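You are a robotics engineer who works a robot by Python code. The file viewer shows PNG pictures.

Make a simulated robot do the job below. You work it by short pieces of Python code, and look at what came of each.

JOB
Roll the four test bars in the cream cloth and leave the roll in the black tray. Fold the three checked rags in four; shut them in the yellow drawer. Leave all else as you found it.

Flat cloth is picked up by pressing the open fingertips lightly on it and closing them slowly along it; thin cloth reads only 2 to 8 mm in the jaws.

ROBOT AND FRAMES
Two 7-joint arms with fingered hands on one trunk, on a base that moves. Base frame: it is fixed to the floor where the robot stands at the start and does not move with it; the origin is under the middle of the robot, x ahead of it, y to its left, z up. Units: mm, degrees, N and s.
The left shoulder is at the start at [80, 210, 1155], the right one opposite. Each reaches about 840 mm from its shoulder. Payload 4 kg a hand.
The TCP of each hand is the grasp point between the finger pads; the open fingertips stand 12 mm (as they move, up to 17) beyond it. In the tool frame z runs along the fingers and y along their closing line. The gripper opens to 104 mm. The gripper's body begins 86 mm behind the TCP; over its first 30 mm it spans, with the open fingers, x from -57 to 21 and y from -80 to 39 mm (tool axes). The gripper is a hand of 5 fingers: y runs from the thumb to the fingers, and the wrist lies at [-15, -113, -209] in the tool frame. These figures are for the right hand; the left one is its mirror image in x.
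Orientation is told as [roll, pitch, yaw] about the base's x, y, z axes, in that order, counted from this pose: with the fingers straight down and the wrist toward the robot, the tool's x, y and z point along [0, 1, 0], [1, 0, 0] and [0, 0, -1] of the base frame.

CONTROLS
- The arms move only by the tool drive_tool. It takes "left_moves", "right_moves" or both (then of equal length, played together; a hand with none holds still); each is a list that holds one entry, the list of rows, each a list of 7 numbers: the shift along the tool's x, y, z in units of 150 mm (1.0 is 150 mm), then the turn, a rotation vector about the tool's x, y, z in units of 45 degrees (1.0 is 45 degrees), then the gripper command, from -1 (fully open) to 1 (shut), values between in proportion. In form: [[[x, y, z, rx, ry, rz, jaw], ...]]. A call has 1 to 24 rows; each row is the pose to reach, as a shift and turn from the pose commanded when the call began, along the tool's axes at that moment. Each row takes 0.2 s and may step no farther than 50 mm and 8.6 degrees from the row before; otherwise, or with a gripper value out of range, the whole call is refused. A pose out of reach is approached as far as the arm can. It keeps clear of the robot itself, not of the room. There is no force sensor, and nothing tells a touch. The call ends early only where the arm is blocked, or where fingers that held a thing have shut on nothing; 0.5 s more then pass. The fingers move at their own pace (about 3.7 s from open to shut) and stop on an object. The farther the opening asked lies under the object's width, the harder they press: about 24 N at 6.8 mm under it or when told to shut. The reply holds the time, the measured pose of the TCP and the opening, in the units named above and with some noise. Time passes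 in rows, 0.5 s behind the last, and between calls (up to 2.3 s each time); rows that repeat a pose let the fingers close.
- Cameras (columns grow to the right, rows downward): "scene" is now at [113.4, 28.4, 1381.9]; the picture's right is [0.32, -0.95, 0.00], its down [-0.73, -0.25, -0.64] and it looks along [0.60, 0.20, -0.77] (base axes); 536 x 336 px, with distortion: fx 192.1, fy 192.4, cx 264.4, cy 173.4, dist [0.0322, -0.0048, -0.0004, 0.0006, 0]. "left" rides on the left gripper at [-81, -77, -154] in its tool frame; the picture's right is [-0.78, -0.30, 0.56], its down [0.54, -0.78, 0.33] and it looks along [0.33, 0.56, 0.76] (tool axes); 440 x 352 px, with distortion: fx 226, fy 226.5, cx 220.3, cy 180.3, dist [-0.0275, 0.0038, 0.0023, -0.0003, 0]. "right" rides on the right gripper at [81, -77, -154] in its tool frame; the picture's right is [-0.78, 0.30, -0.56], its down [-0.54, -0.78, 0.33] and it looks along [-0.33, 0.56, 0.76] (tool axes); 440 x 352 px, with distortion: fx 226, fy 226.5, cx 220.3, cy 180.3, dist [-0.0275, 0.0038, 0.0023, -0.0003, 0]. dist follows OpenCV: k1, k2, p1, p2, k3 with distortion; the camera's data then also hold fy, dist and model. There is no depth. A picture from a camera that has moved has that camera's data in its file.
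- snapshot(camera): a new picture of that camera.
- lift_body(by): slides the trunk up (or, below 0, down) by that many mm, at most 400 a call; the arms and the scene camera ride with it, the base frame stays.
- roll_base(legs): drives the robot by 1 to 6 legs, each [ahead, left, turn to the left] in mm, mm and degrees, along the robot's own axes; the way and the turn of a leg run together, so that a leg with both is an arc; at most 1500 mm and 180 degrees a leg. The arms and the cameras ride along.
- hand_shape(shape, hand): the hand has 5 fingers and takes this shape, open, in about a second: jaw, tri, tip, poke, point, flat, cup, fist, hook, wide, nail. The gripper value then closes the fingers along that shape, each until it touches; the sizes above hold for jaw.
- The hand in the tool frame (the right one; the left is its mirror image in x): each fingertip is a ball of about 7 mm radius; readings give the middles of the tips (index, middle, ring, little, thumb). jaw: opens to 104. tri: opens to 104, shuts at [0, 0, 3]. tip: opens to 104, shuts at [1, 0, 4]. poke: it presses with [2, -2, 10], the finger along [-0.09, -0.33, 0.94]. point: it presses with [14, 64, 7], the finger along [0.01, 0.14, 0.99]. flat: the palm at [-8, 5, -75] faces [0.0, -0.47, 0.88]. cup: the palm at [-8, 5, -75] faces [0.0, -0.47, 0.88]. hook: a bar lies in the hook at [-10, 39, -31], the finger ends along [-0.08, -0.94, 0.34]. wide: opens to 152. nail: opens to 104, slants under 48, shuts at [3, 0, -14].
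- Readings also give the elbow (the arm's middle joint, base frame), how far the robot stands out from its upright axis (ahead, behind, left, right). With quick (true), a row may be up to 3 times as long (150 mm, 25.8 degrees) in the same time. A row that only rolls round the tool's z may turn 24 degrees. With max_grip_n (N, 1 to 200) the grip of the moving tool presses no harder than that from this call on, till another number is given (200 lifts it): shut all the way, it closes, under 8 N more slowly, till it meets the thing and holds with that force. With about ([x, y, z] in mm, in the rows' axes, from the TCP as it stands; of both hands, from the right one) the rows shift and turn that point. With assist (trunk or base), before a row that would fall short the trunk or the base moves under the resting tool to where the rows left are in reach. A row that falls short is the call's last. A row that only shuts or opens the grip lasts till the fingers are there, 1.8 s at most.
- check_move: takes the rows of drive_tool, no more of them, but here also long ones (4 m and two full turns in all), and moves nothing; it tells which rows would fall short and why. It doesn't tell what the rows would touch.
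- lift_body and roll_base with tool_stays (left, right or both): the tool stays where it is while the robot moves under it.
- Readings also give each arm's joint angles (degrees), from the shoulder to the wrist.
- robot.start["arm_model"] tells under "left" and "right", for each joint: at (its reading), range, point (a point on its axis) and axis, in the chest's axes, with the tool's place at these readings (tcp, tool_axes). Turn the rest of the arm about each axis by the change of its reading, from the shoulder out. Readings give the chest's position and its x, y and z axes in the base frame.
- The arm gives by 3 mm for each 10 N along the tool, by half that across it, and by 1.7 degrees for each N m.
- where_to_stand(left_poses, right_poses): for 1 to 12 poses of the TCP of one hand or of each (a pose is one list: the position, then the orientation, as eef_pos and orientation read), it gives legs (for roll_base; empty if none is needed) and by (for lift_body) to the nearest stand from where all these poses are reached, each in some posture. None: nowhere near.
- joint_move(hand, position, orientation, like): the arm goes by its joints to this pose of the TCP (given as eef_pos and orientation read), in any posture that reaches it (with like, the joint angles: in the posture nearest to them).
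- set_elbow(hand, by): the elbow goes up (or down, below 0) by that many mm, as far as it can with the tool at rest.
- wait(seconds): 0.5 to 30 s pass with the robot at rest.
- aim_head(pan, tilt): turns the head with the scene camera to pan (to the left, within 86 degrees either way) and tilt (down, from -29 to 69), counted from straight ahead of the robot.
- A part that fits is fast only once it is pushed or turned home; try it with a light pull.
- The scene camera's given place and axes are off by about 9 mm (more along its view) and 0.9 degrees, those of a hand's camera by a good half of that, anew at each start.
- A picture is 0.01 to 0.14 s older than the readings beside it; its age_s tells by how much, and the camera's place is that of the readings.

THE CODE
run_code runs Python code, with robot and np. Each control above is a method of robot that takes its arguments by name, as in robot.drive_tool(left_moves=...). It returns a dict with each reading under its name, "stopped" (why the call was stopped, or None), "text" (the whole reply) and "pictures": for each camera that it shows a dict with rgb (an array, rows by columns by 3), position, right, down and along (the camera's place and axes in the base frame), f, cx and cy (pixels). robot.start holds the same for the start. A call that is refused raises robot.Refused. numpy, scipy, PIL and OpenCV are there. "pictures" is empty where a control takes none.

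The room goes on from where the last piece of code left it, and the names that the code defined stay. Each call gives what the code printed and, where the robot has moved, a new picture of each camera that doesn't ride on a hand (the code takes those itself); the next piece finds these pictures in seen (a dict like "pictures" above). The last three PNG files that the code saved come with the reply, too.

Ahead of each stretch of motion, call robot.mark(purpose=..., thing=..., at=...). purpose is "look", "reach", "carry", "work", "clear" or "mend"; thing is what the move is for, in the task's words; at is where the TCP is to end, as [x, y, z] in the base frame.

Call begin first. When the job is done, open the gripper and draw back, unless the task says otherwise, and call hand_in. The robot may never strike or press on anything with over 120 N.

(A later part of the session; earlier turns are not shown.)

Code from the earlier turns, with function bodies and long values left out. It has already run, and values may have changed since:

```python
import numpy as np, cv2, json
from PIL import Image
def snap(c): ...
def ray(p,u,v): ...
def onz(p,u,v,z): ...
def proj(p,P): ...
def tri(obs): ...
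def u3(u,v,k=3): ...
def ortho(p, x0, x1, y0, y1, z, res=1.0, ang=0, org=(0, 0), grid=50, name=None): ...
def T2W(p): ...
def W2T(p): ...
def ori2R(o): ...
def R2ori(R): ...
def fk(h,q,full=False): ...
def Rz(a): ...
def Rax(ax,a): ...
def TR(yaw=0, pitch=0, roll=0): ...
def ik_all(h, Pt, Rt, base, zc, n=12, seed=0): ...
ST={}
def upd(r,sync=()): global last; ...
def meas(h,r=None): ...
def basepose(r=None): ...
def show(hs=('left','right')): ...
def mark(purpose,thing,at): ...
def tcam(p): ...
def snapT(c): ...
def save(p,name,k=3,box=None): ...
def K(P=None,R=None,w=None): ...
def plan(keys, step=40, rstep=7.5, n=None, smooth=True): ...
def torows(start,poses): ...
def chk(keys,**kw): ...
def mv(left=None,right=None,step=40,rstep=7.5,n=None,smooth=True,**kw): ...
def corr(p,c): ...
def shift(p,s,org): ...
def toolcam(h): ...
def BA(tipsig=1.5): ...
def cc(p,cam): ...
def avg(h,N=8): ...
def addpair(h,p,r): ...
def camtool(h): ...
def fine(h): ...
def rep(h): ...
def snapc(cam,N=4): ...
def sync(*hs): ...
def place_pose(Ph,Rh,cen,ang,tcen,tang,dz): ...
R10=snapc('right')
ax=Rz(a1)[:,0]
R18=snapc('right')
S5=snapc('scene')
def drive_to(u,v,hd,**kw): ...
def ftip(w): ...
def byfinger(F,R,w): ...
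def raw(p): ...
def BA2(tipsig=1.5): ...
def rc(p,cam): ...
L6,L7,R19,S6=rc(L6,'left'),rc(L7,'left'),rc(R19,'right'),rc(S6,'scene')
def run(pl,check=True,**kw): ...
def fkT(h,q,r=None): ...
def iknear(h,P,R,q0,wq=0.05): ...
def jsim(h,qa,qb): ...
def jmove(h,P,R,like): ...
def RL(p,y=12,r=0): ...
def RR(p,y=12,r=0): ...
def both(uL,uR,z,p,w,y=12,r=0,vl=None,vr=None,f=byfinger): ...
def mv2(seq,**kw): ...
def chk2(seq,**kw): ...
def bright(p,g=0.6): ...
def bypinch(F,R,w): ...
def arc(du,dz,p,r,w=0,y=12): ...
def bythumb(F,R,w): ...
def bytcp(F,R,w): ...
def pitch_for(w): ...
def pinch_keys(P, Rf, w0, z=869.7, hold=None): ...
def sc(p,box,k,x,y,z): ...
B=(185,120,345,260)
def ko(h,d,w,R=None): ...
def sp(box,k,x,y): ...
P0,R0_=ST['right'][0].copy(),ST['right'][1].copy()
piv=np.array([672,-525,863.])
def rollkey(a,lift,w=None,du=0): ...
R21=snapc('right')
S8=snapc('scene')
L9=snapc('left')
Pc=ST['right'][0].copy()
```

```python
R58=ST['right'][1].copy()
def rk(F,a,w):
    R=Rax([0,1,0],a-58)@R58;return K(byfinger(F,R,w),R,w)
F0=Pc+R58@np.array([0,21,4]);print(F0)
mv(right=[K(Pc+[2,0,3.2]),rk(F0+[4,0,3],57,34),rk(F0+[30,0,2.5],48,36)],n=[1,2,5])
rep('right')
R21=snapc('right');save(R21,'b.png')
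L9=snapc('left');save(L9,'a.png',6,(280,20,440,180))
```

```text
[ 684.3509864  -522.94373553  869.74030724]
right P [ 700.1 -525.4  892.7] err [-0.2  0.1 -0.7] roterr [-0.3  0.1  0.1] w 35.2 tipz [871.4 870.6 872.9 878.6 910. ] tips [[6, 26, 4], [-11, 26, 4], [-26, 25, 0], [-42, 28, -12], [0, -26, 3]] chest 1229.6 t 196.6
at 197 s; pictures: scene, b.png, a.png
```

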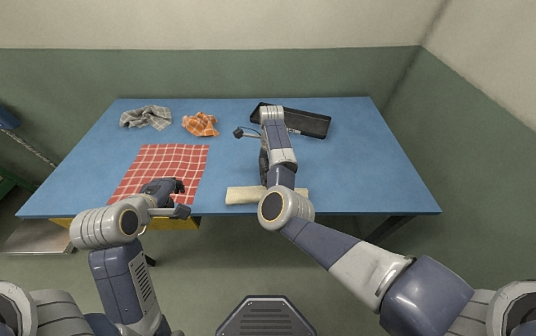

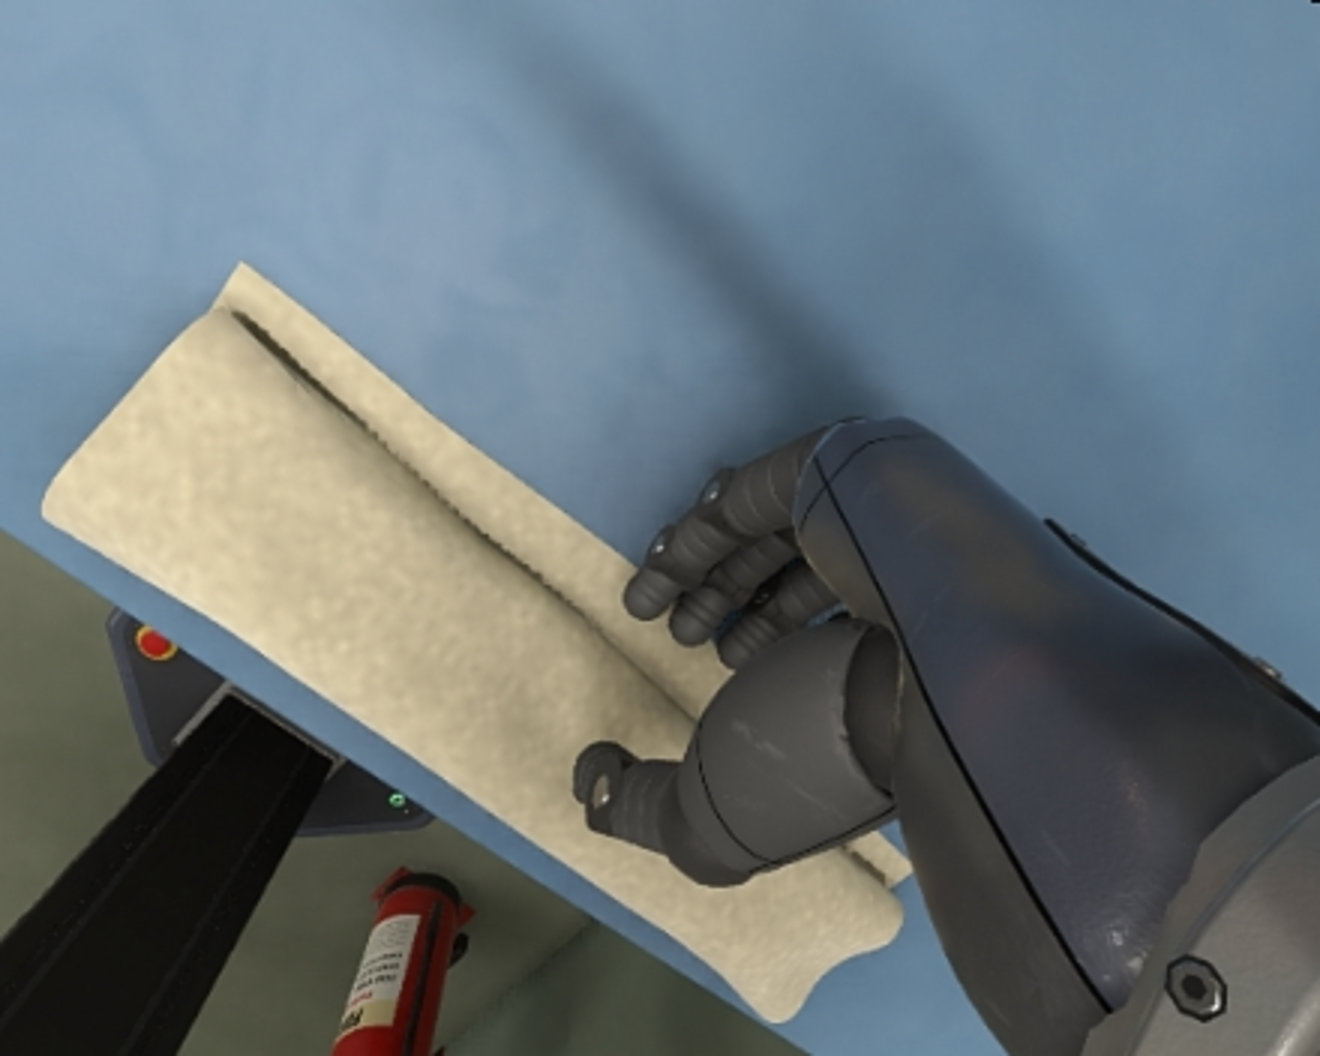

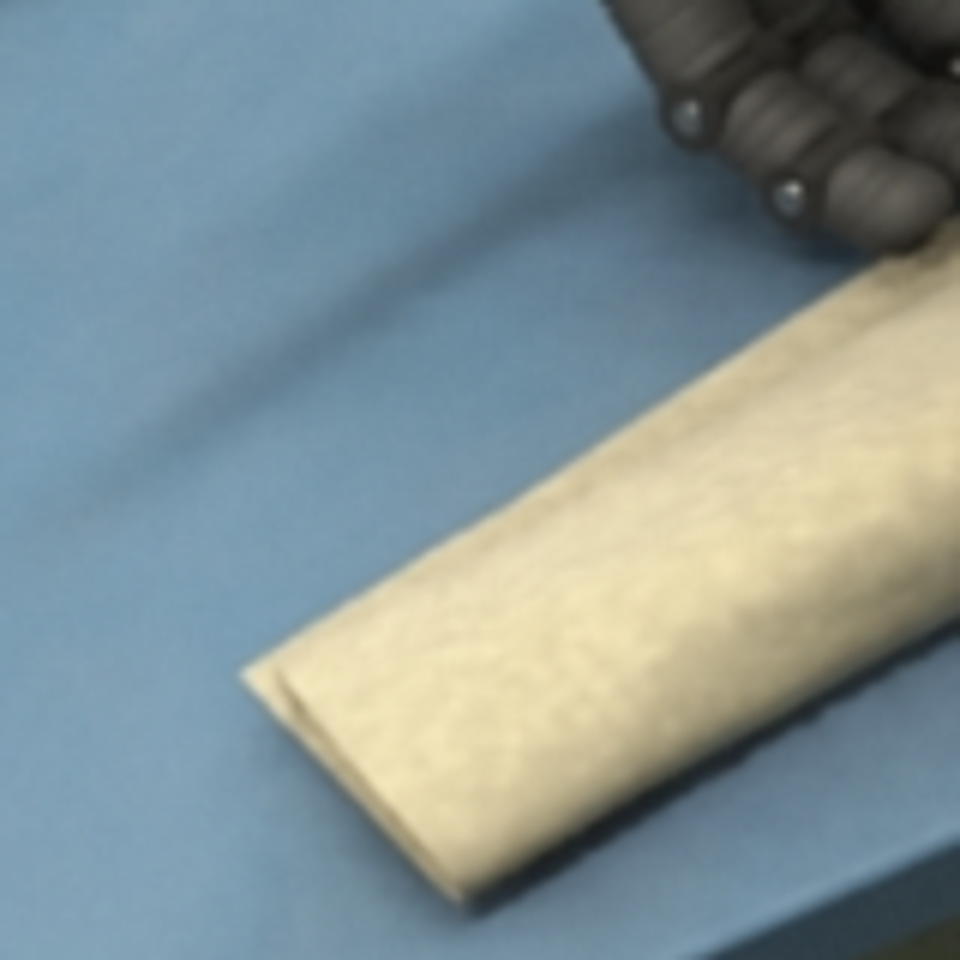

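```python
Ra=R21;La=L9
mark('reach','cloth roll',(668,-524,935))
mv(right=[K((700,-525,915),Rax([0,1,0],-18)@R58,40),K((668,-524,935),TR(1,3),56)],n=[3,6])
rep('right')
R21=snapc('right',6);save(R21,'b.png')
S8=snapc('scene',6);save(S8,'c.png',6,B)
L9=snapc('left',6);save(L9,'a.png',6,(280,20,440,180))
```

```text
right P [ 667.9 -523.9  934.5] err [-0.1  0.1 -0.5] roterr [-0.  -0.1 -0.1] w 55.9 tipz [927.9 928.7 933.1 944.9 933.9] tips [[6, 35, 5], [-12, 35, 4], [-28, 36, 0], [-43, 38, -12], [0, -36, 2]] chest 1229.4 t 198.9
at 199 s; pictures: scene, b.png, c.png, a.png
```

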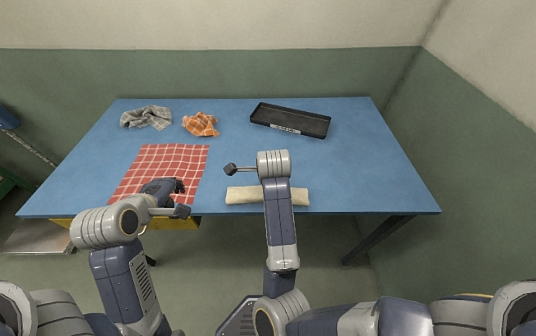

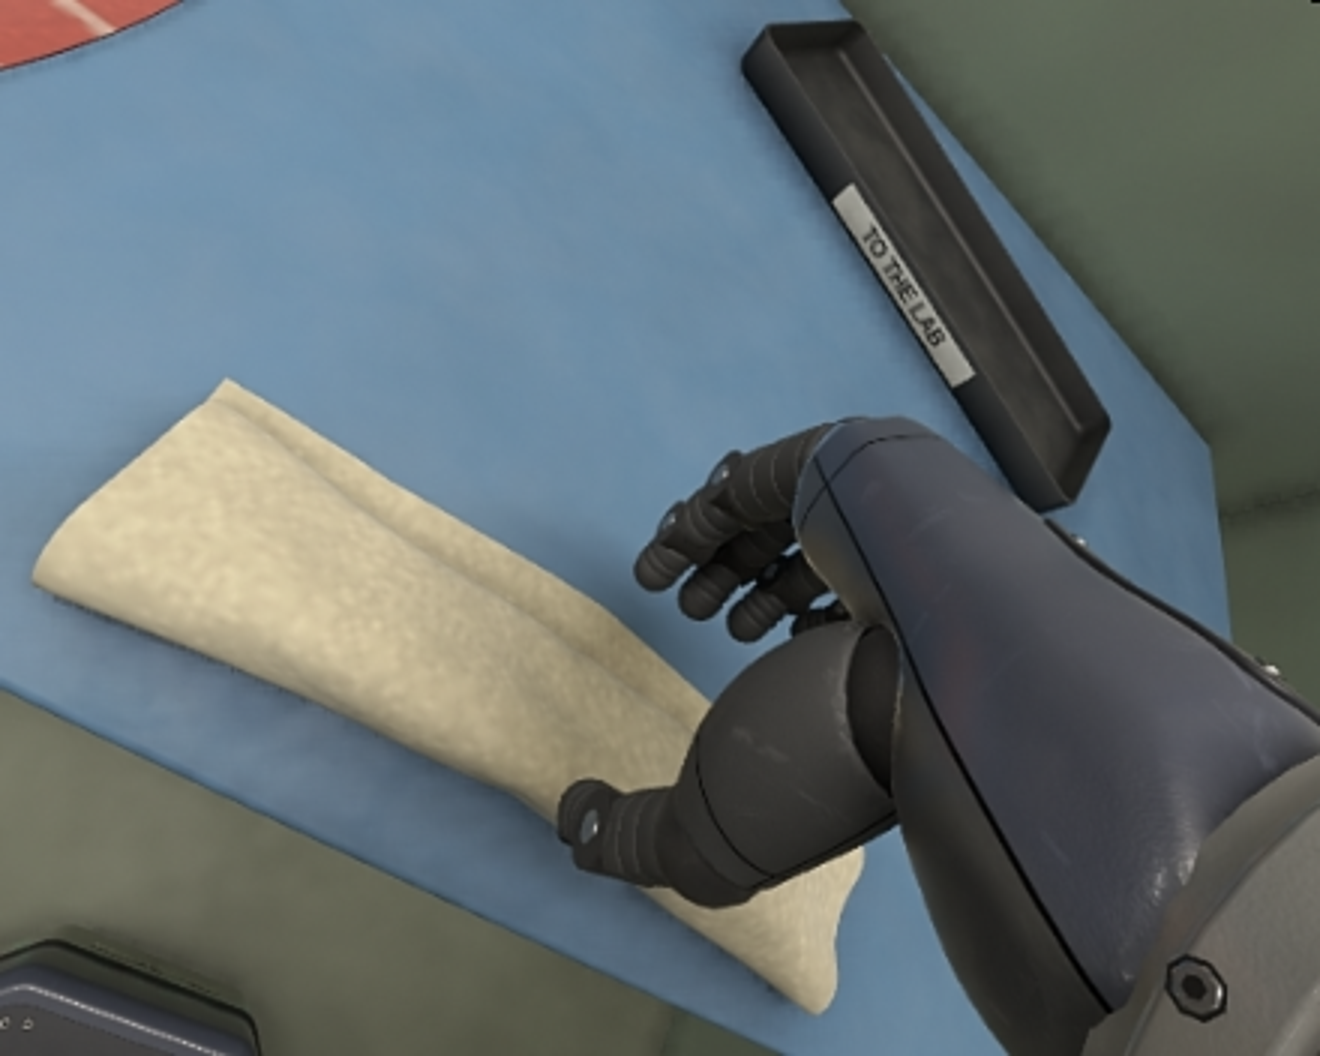

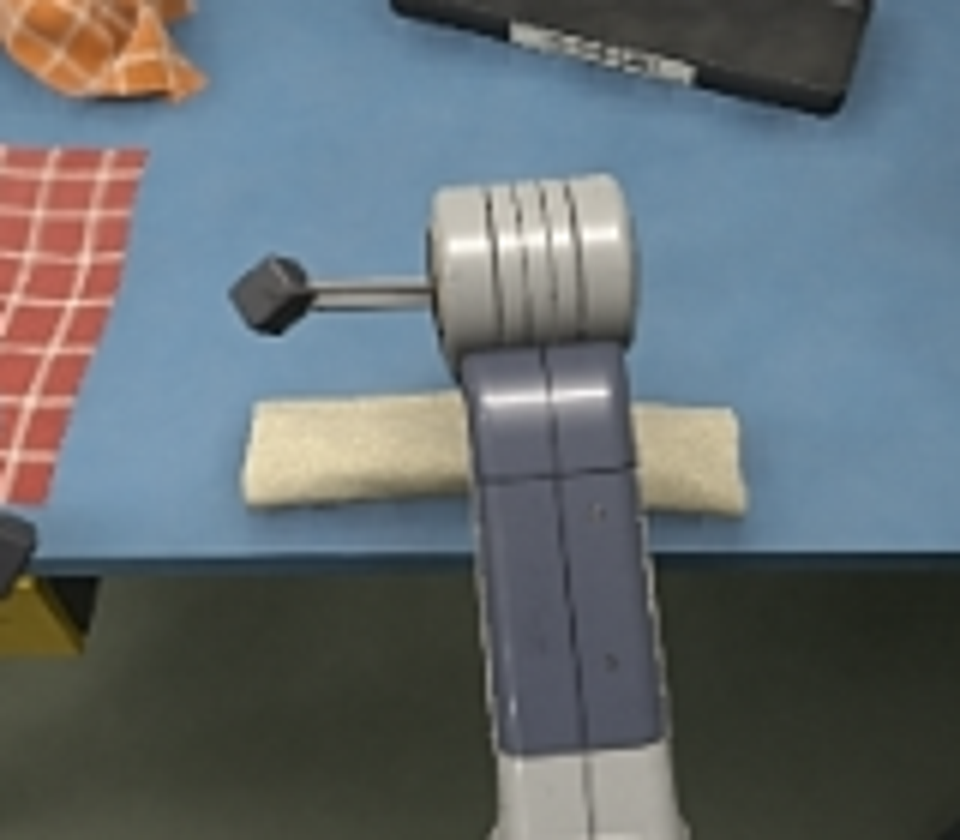

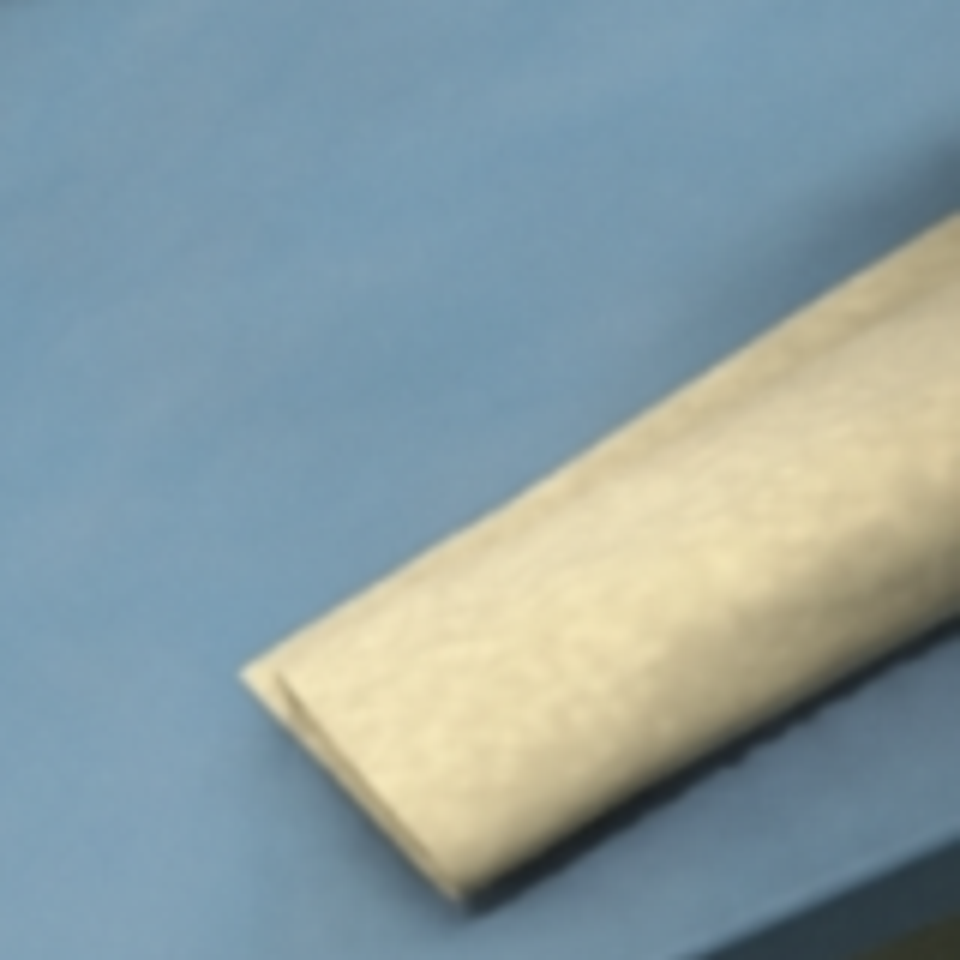

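```python
from scipy import ndimage as ndi
def sweep(ps,x0,x1,y0,y1,zs,res=1.0,win=7,hp=3):
    sc_=[]
    for z in zs:
        ims=[]
        for p in ps:
            g=ortho(p,x0,x1,y0,y1,z,res,grid=0).astype(np.float32).mean(2)
            g=g-cv2.GaussianBlur(g,(0,0),hp);ims.append(g)
        s=0;n=0
        for i in range(len(ims)):
            for j in range(i+1,len(ims)):
                f=lambda a:cv2.GaussianBlur(a,(0,0),win/2)
                s=s+f(ims[i]*ims[j])/np.sqrt(f(ims[i]**2)*f(ims[j]**2)+0.05);n+=1
        sc_.append(s/n)
    return np.array(sc_)
zs=np.arange(856,905,1.0)
V=sweep([Ra,R21],610,730,-520,-370,zs,0.8,6,3)
import matplotlib;matplotlib.use('Agg');import matplotlib.pyplot as plt
fig,ax=plt.subplots(3,1,figsize=(10,12))
for a,(c0,c1) in zip(ax,[(15,45),(65,115),(115,170)]):
    a.imshow(V[:,::-1,c0:c1].mean(2),origin='lower',extent=(610,730,zs[0],zs[-1]));a.set_title(f'v {-370-c0*.8}..{-370-c1*.8}')
plt.tight_layout();plt.savefig('a.png',dpi=80)
```

```text
Traceback (most recent call last):
  File "code77", line 19, in <module>
    import matplotlib;matplotlib.use('Agg');import matplotlib.pyplot as plt
    ^^^^^^^^^^^^^^^^^
ModuleNotFoundError: No module named 'matplotlib'
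at 199 s; pictures: none, as the robot has not moved
```

```python
def prof(V,zs,x0,x1,res,bands,name):
    rows=[]
    for c0,c1 in bands:
        A=V[::-1,::-1,c0:c1].mean(2);A=np.clip(A/max(A.max(),1e-3),0,1)
        im=cv2.applyColorMap((A*255).astype(np.uint8),cv2.COLORMAP_INFERNO)[...,::-1]
        k=7;im=cv2.resize(im,(int((x1-x0)*k),int(len(zs)*(zs[1]-zs[0])*k)),interpolation=cv2.INTER_LINEAR).copy()
        for g in np.arange(np.ceil(x0/10)*10,x1,10): cv2.putText(im,str(int(g)),(int((g-x0)*k)-12,im.shape[0]-4),0,0.4,(0,255,255),1)
        for g in np.arange(np.ceil(zs[0]/10)*10,zs[-1],10): cv2.putText(im,str(int(g)),(2,int((zs[-1]+.5-g)*k)+4),0,0.4,(0,255,255),1)
        rows.append(im)
    Image.fromarray(np.vstack(rows)).save(name)
prof(V,zs,610,730,0.8,[(15,45),(65,115),(115,170)],'a.png')
```

```text
at 199 s; pictures: a.png
```

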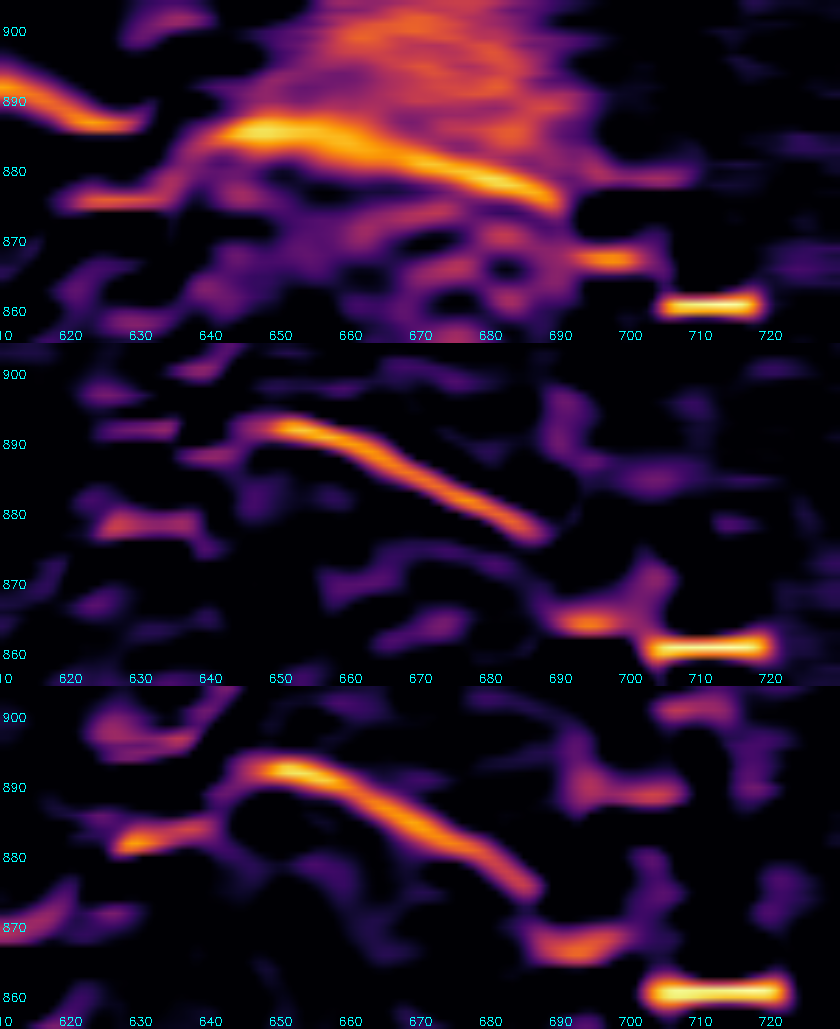

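```python
Rf=TR(0,18)
mark('work','roll the cloth roll onto its tail',byfinger((692,-508,896),Rf,50))
mv(right=[K(byfinger((648,-508,912),Rf,50),Rf,50),K(byfinger((648,-508,896.3),Rf,50))],step=[20,6])
rep('right')
mv(right=[K(byfinger((670,-508,896.3),Rf,50))],n=[5])
rep('right')
R21=snapc('right',6);save(R21,'b.png')
L9=snapc('left',6);save(L9,'a.png',6,(280,20,440,180))
```

```text
right P [ 618.4 -508.1  910. ] err [-0.1 -0.1  0.2] roterr [-0.2 -0.1  0.1] w 49.3 tipz [896.7 896.6 900.2 910.8 917.2] tips [[6, 30, 4], [-11, 31, 4], [-28, 33, 0], [-43, 35, -12], [0, -34, 3]] chest 1229.4 t 200.7
right P [ 640.4 -507.7  909.8] err [ 0.   0.3 -0. ] roterr [-0.3  0.   0.1] w 51.7 tipz [895.4 896.3 899.9 910.6 917. ] tips [[6, 35, 4], [-11, 31, 4], [-28, 33, 0], [-43, 35, -12], [0, -34, 3]] chest 1229.4 t 202.3
at 203 s; pictures: scene, b.png, a.png
```

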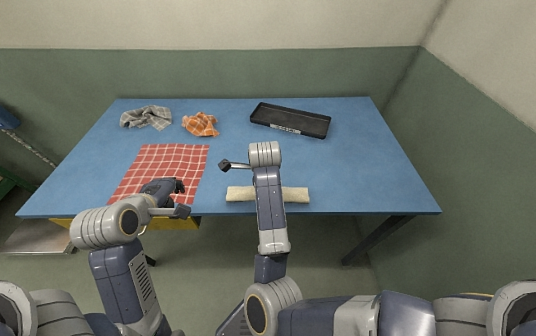

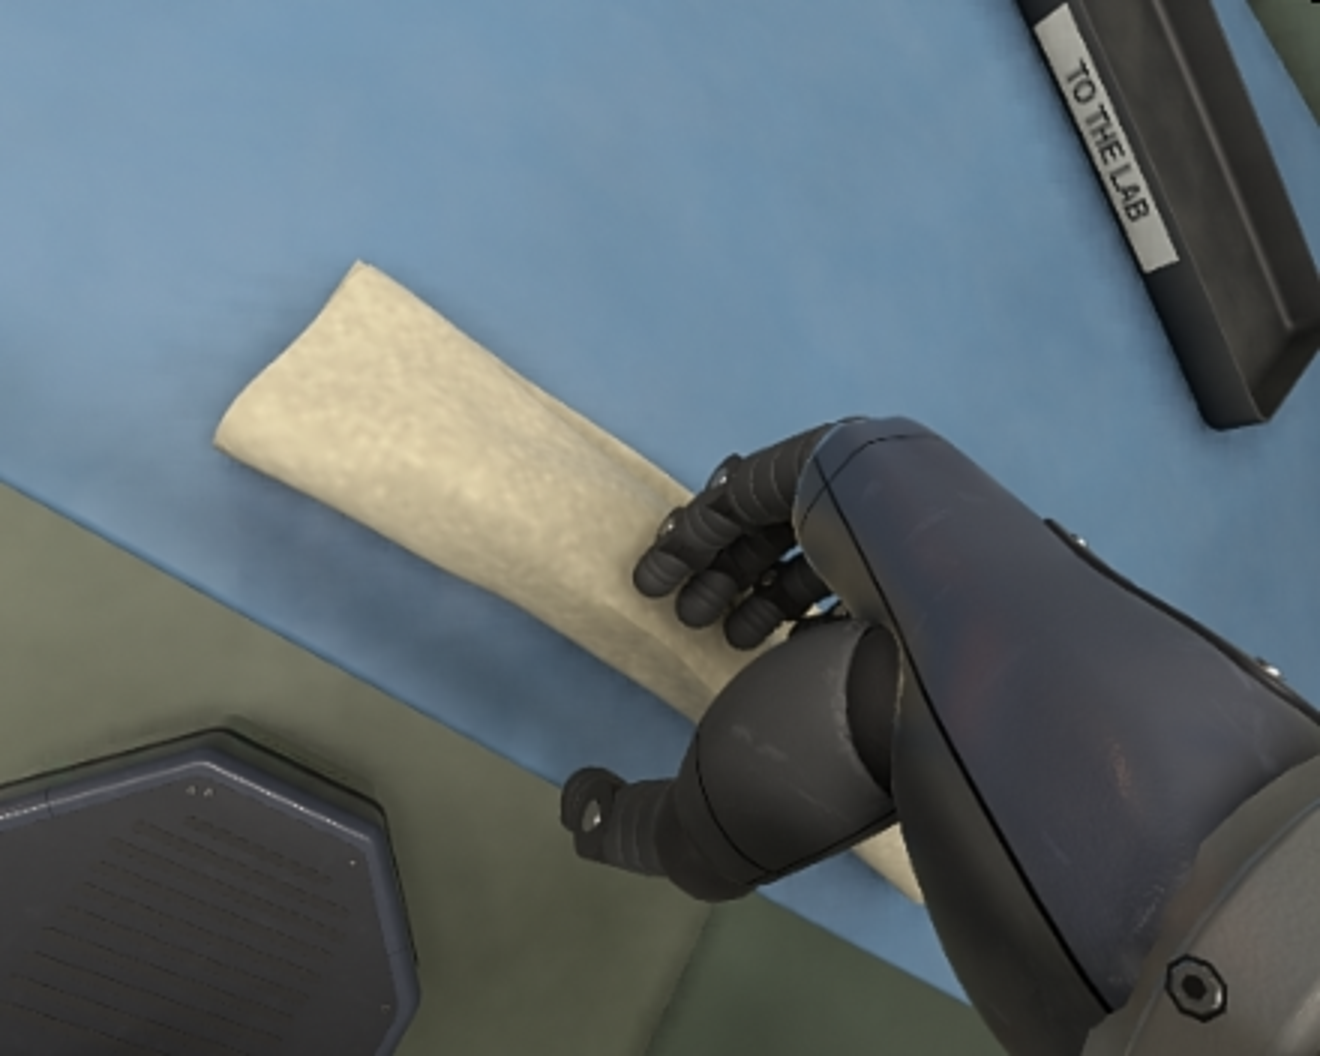

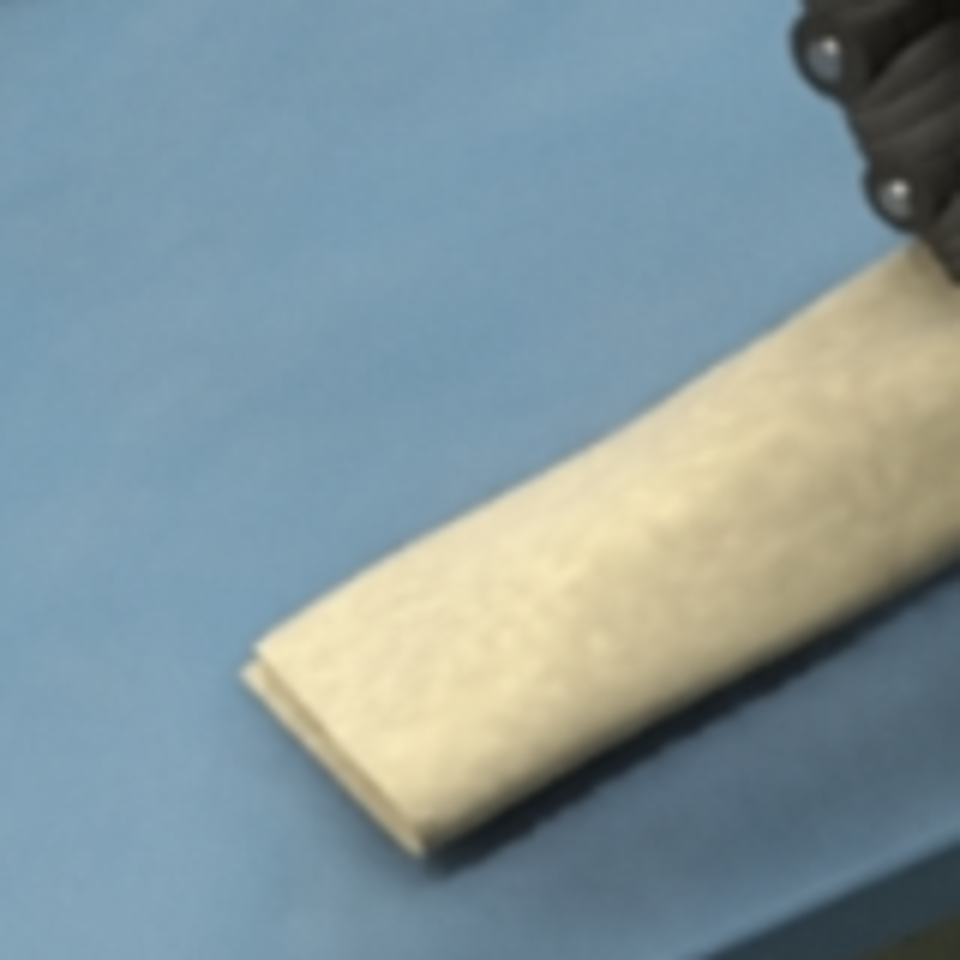

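```python
mv(right=[K(byfinger((682,-508,896.3),Rf,50))],n=[3])
rep('right')
Ra=snapc('right',6)
mark('reach','cloth roll',(680,-520,875))
mv(right=[K(byfinger((684,-509,912),Rf,52),None,52),K((678,-521,925),TR(0,0),74)],n=[2,4])
rep('right')
R21=snapc('right',6);save(R21,'b.png')
L9=snapc('left',6);S8=snapc('scene',6);save(S8,'c.png',6,B)
V=sweep([Ra,R21,L9],620,740,-520,-370,zs,0.8,6,3);prof(V,zs,620,740,0.8,[(15,45),(65,115),(115,140)],'a.png')
```

```text
right P [ 652.4 -508.2  908.7] err [ 0.  -0.2 -1.1] roterr [-0.3  0.2  0.1] w 49.7 tipz [894.6 895.2 898.7 909.4 916.1] tips [[6, 32, 4], [-11, 31, 4], [-28, 33, 0], [-43, 35, -12], [0, -34, 3]] chest 1229.3 t 203.4
right P [ 677.5 -521.3  924.5] err [-0.5 -0.3 -0.5] roterr [ 0.1 -0.2  0.1] w 74.8 tipz [920.6 921.1 924.6 938.5 921.2] tips [[7, 44, 4], [-10, 43, 4], [-29, 44, 0], [-43, 46, -14], [-1, -44, 3]] chest 1229.3 t 205.1
at 205 s; pictures: scene, b.png, c.png, a.png
```

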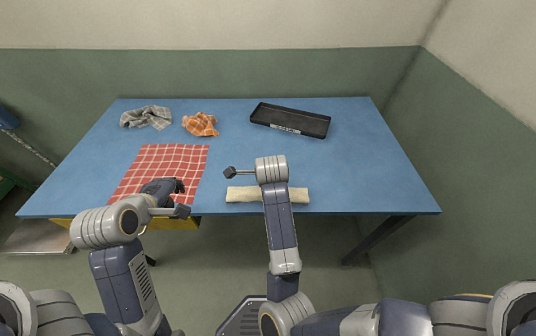

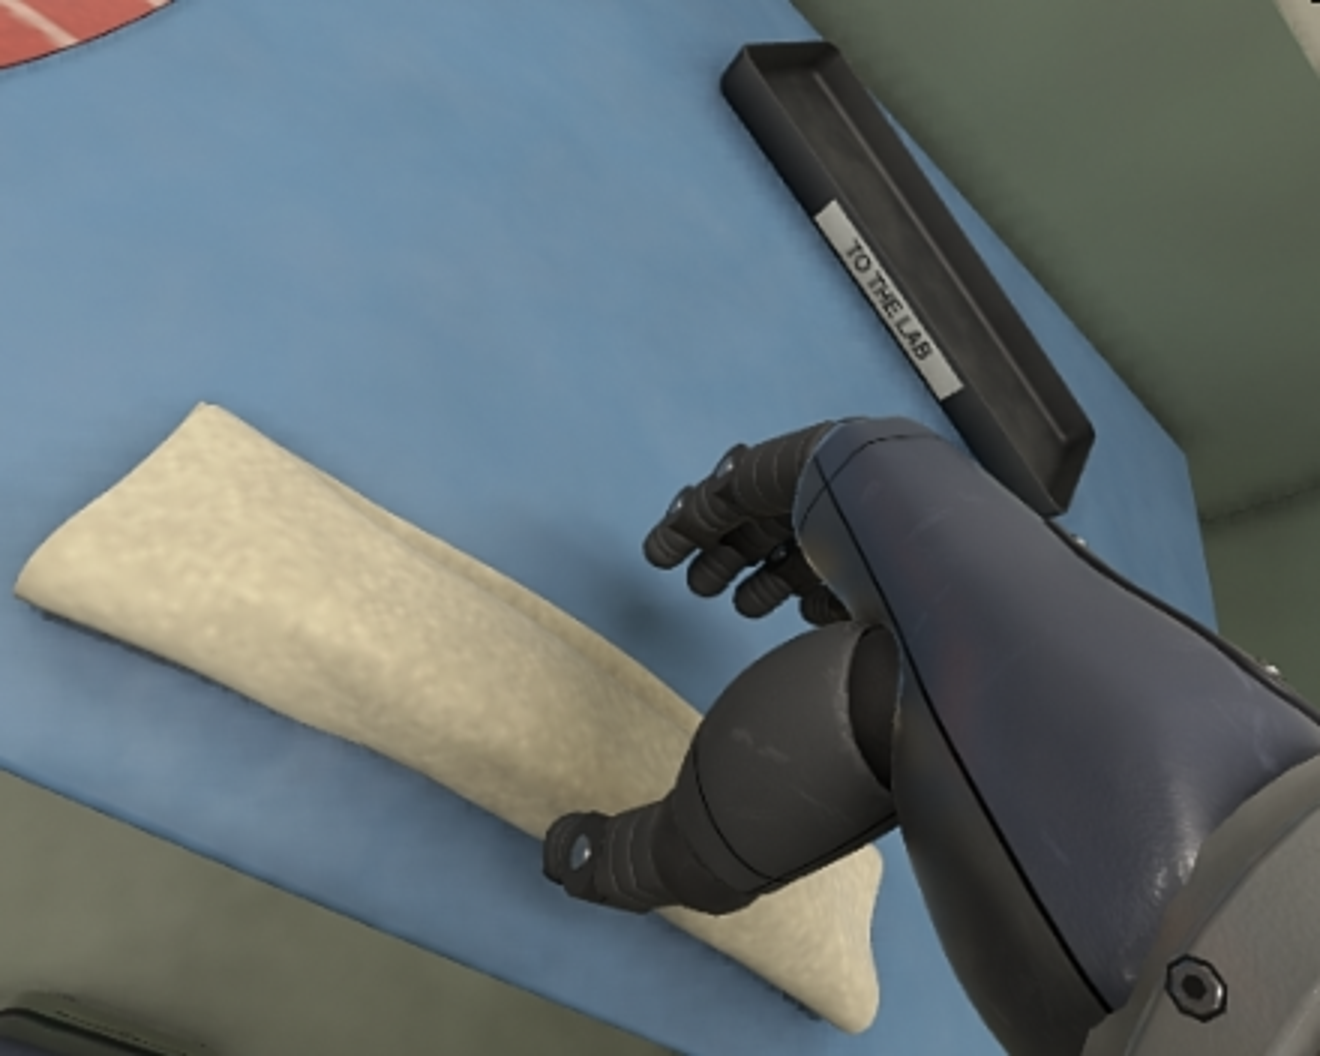

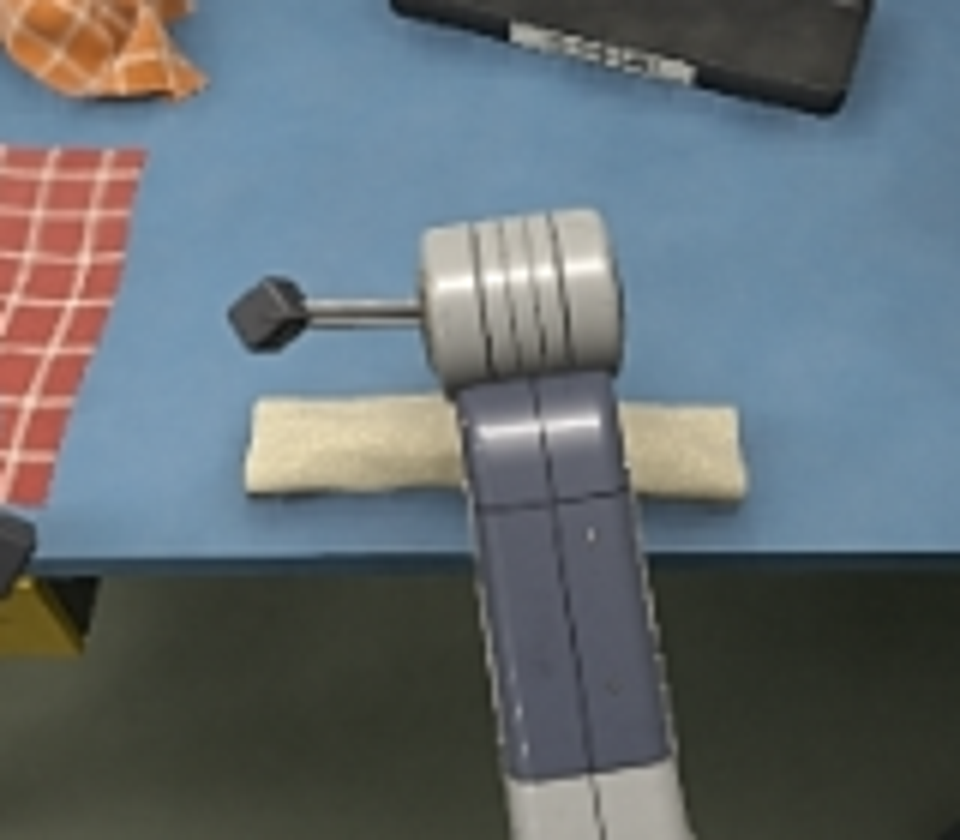

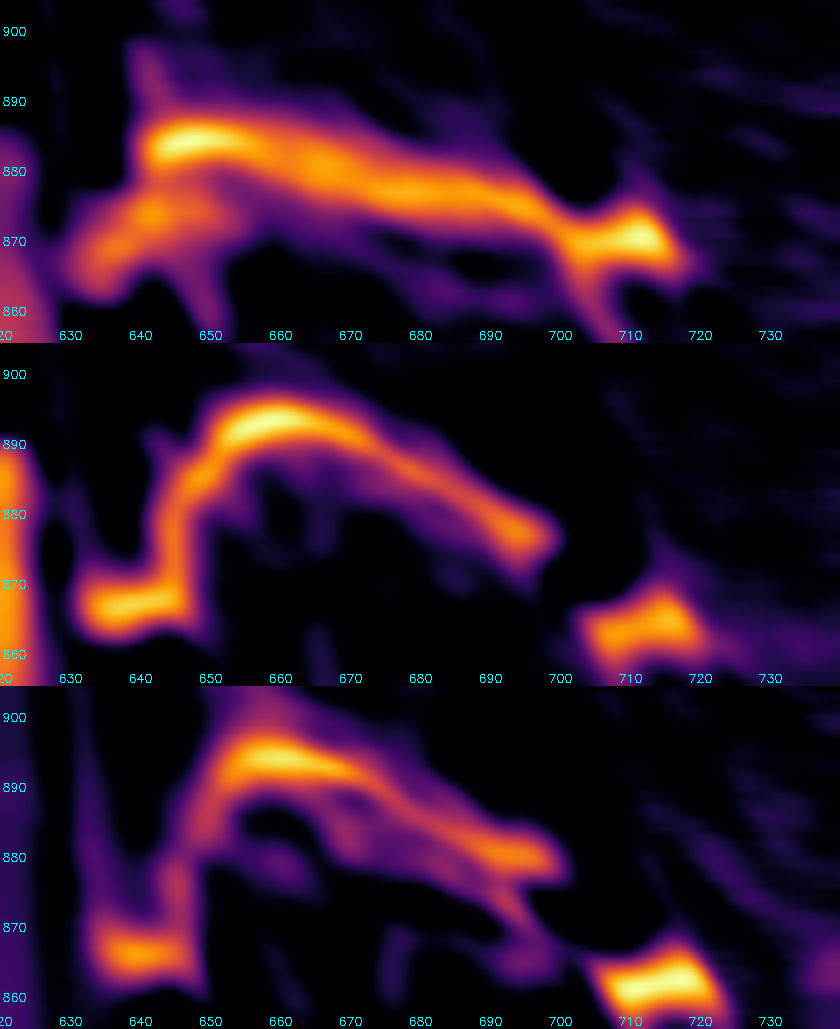

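```python
save(S8,'a.png',10,(240,92,345,150))
R18c=rc(R18,'right');R10c=rc(R10,'right')
print('NL rim',tri([(R21,*u3(746,44)),(R18c,*u3(693,155)),(R10c,*u3(770,41)),(S6,*u3(751,352))]))
print('FL rim',tri([(R21,*u3(833,43)),(R18c,*u3(803,154)),(R10c,*u3(864,39)),(S6,*u3(784,307))]))
print('FR rim',tri([(R21,*u3(1094,432)),(R10c,*u3(1157,472)),(S6,*u3(994,350))]))
ortho(rc(S5,'scene'),900,1330,-900,-400,892,0.6,name='b.png');
ortho(rc(S5,'scene'),900,1330,-900,-400,863,0.6,name='c.png');
```

```text
NL rim (array([1097.3, -453.9,  895.4]), [1.4, 1.3, 1.0, 2.9])
FL rim (array([1236.3, -507.6,  889.9]), [1.4, 1.8, 1.0, 3.7])
FR rim (array([1094.7, -853.1,  889.1]), [0.3, 0.2, 0.5])
at 205 s; pictures: a.png, b.png, c.png
```

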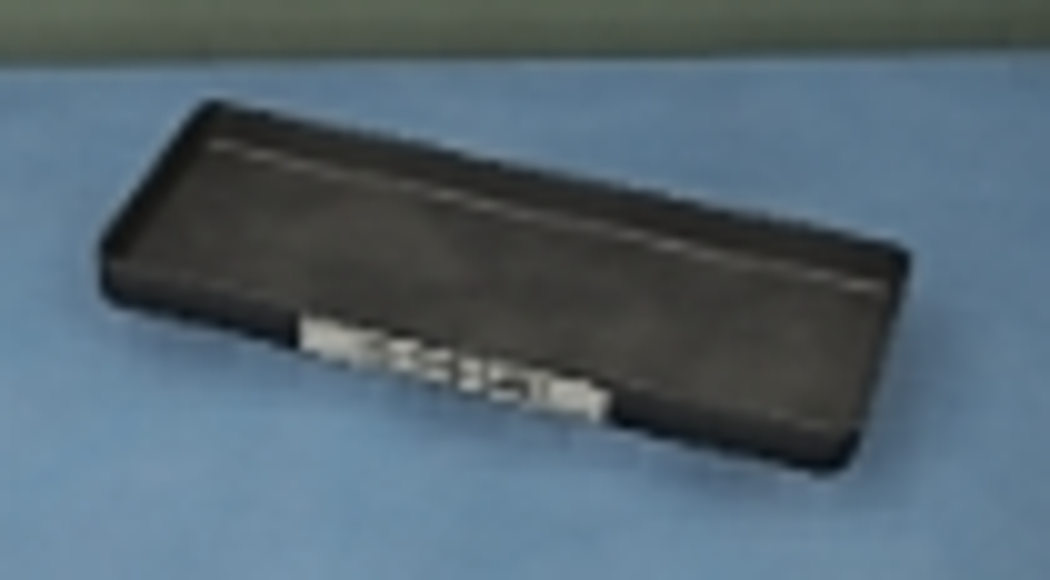

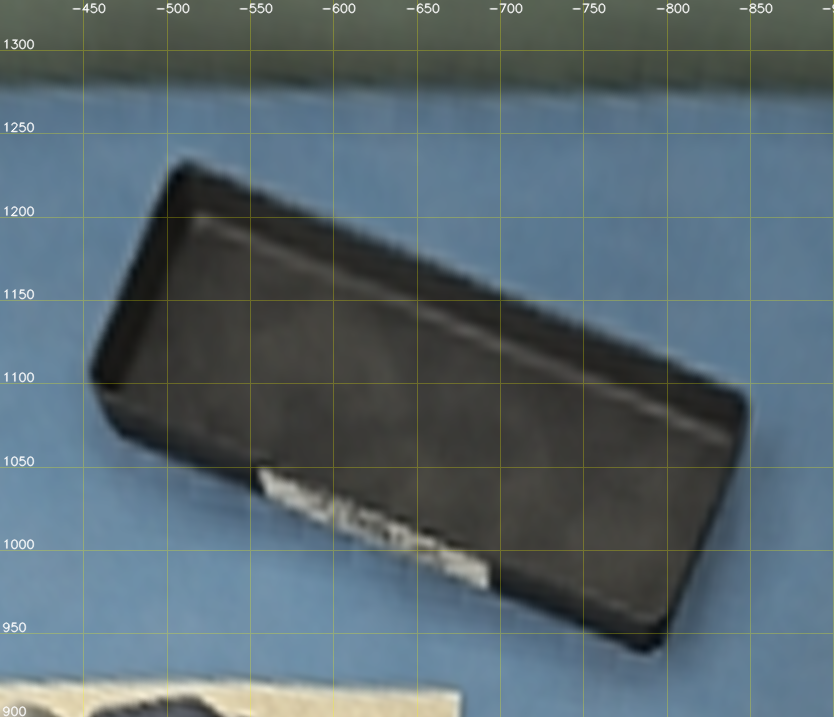

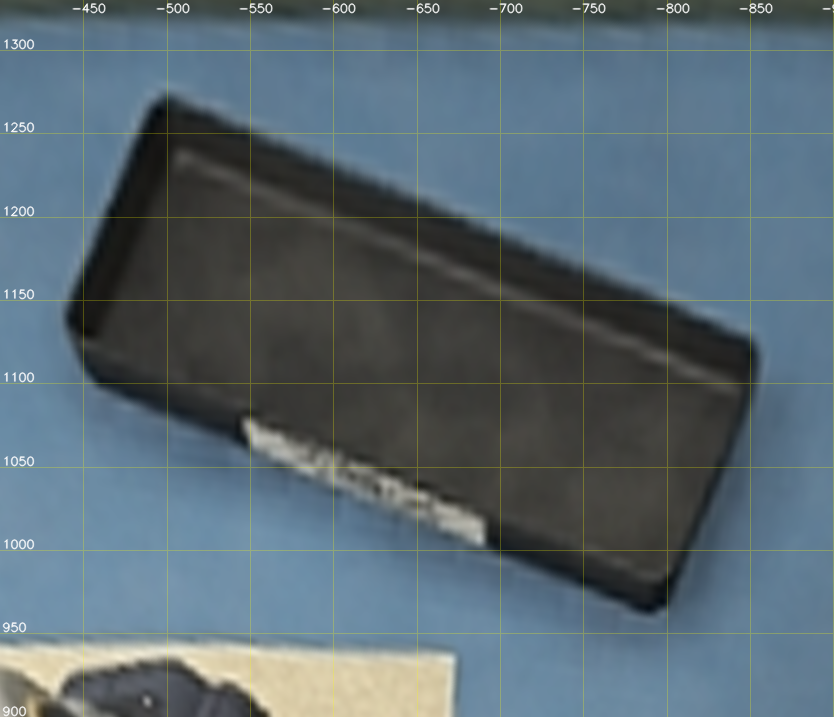

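```python
sync('right')
mark('reach','cloth roll',(667,-523,874.5))
mv(right=[K((669,-523,895),TR(-0.5,-1),78),K((668,-523,874.5))],step=[15,7])
mv(right=[K((667,-523,874.5),None,60),K(w=0)],n=[4,1],max_grip_n=16)
rep('right')
R21=snapc('right',4);save(R21,'b.png')
```

```text
right P [ 667.3 -523.1  874.4] err [ 0.3 -0.1 -0.1] roterr [-0.1 -0.1  0. ] w 27.5 tipz [870.4 868.2 872.3 887.1 870.3] tips [[7, 13, 4], [-10, 9, 6], [-29, 6, 2], [-43, 4, -12], [3, -44, 3]] chest 1228.4 t 211.2
at 211 s; pictures: scene, b.png
```

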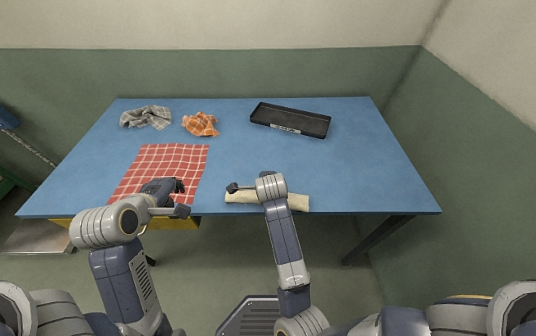

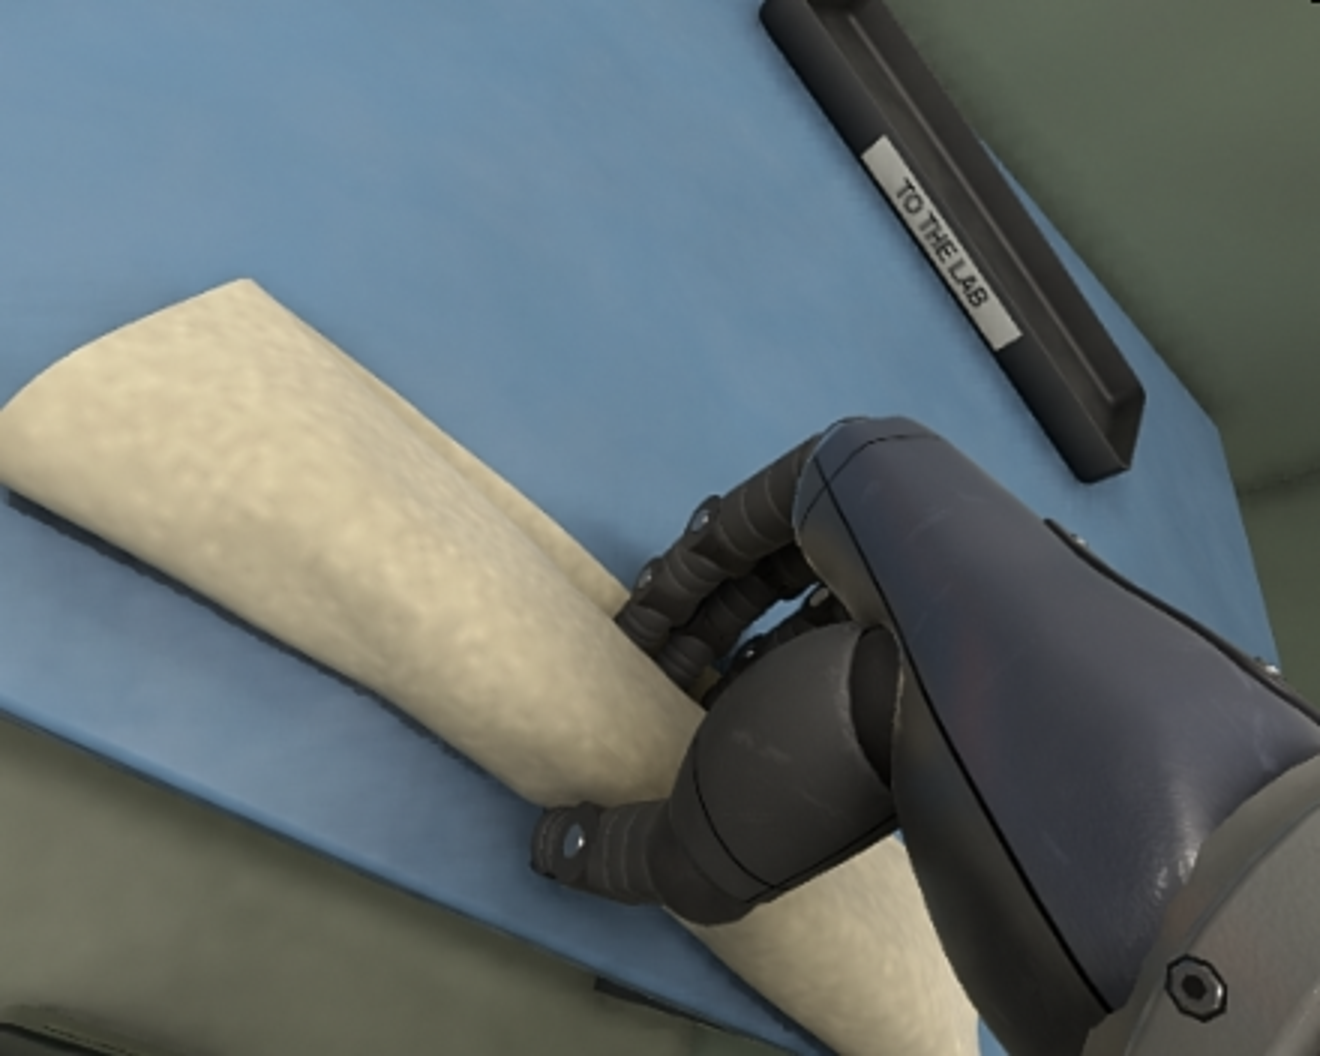

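```python
mark('carry','cloth roll to the black tray',(1100,-655,880))
mv(right=[K((672,-523,895)),K((690,-527,925))],step=[6,12])
rep('right')
R21=snapc('right',4);save(R21,'b.png')
L9=snapc('left',4);save(L9,'a.png')
```

```text
right P [ 690.8 -526.5  924.8] err [ 0.8  0.5 -0.2] roterr [-0.1 -0.   0. ] w 16.7 tipz [919.6 917.4 923.1 936.4 921.3] tips [[8, 11, 5], [-11, 8, 8], [-27, 6, 2], [-42, 1, -12], [5, -45, 3]] chest 1228.4 t 213.1
at 214 s; pictures: scene, b.png, a.png
```

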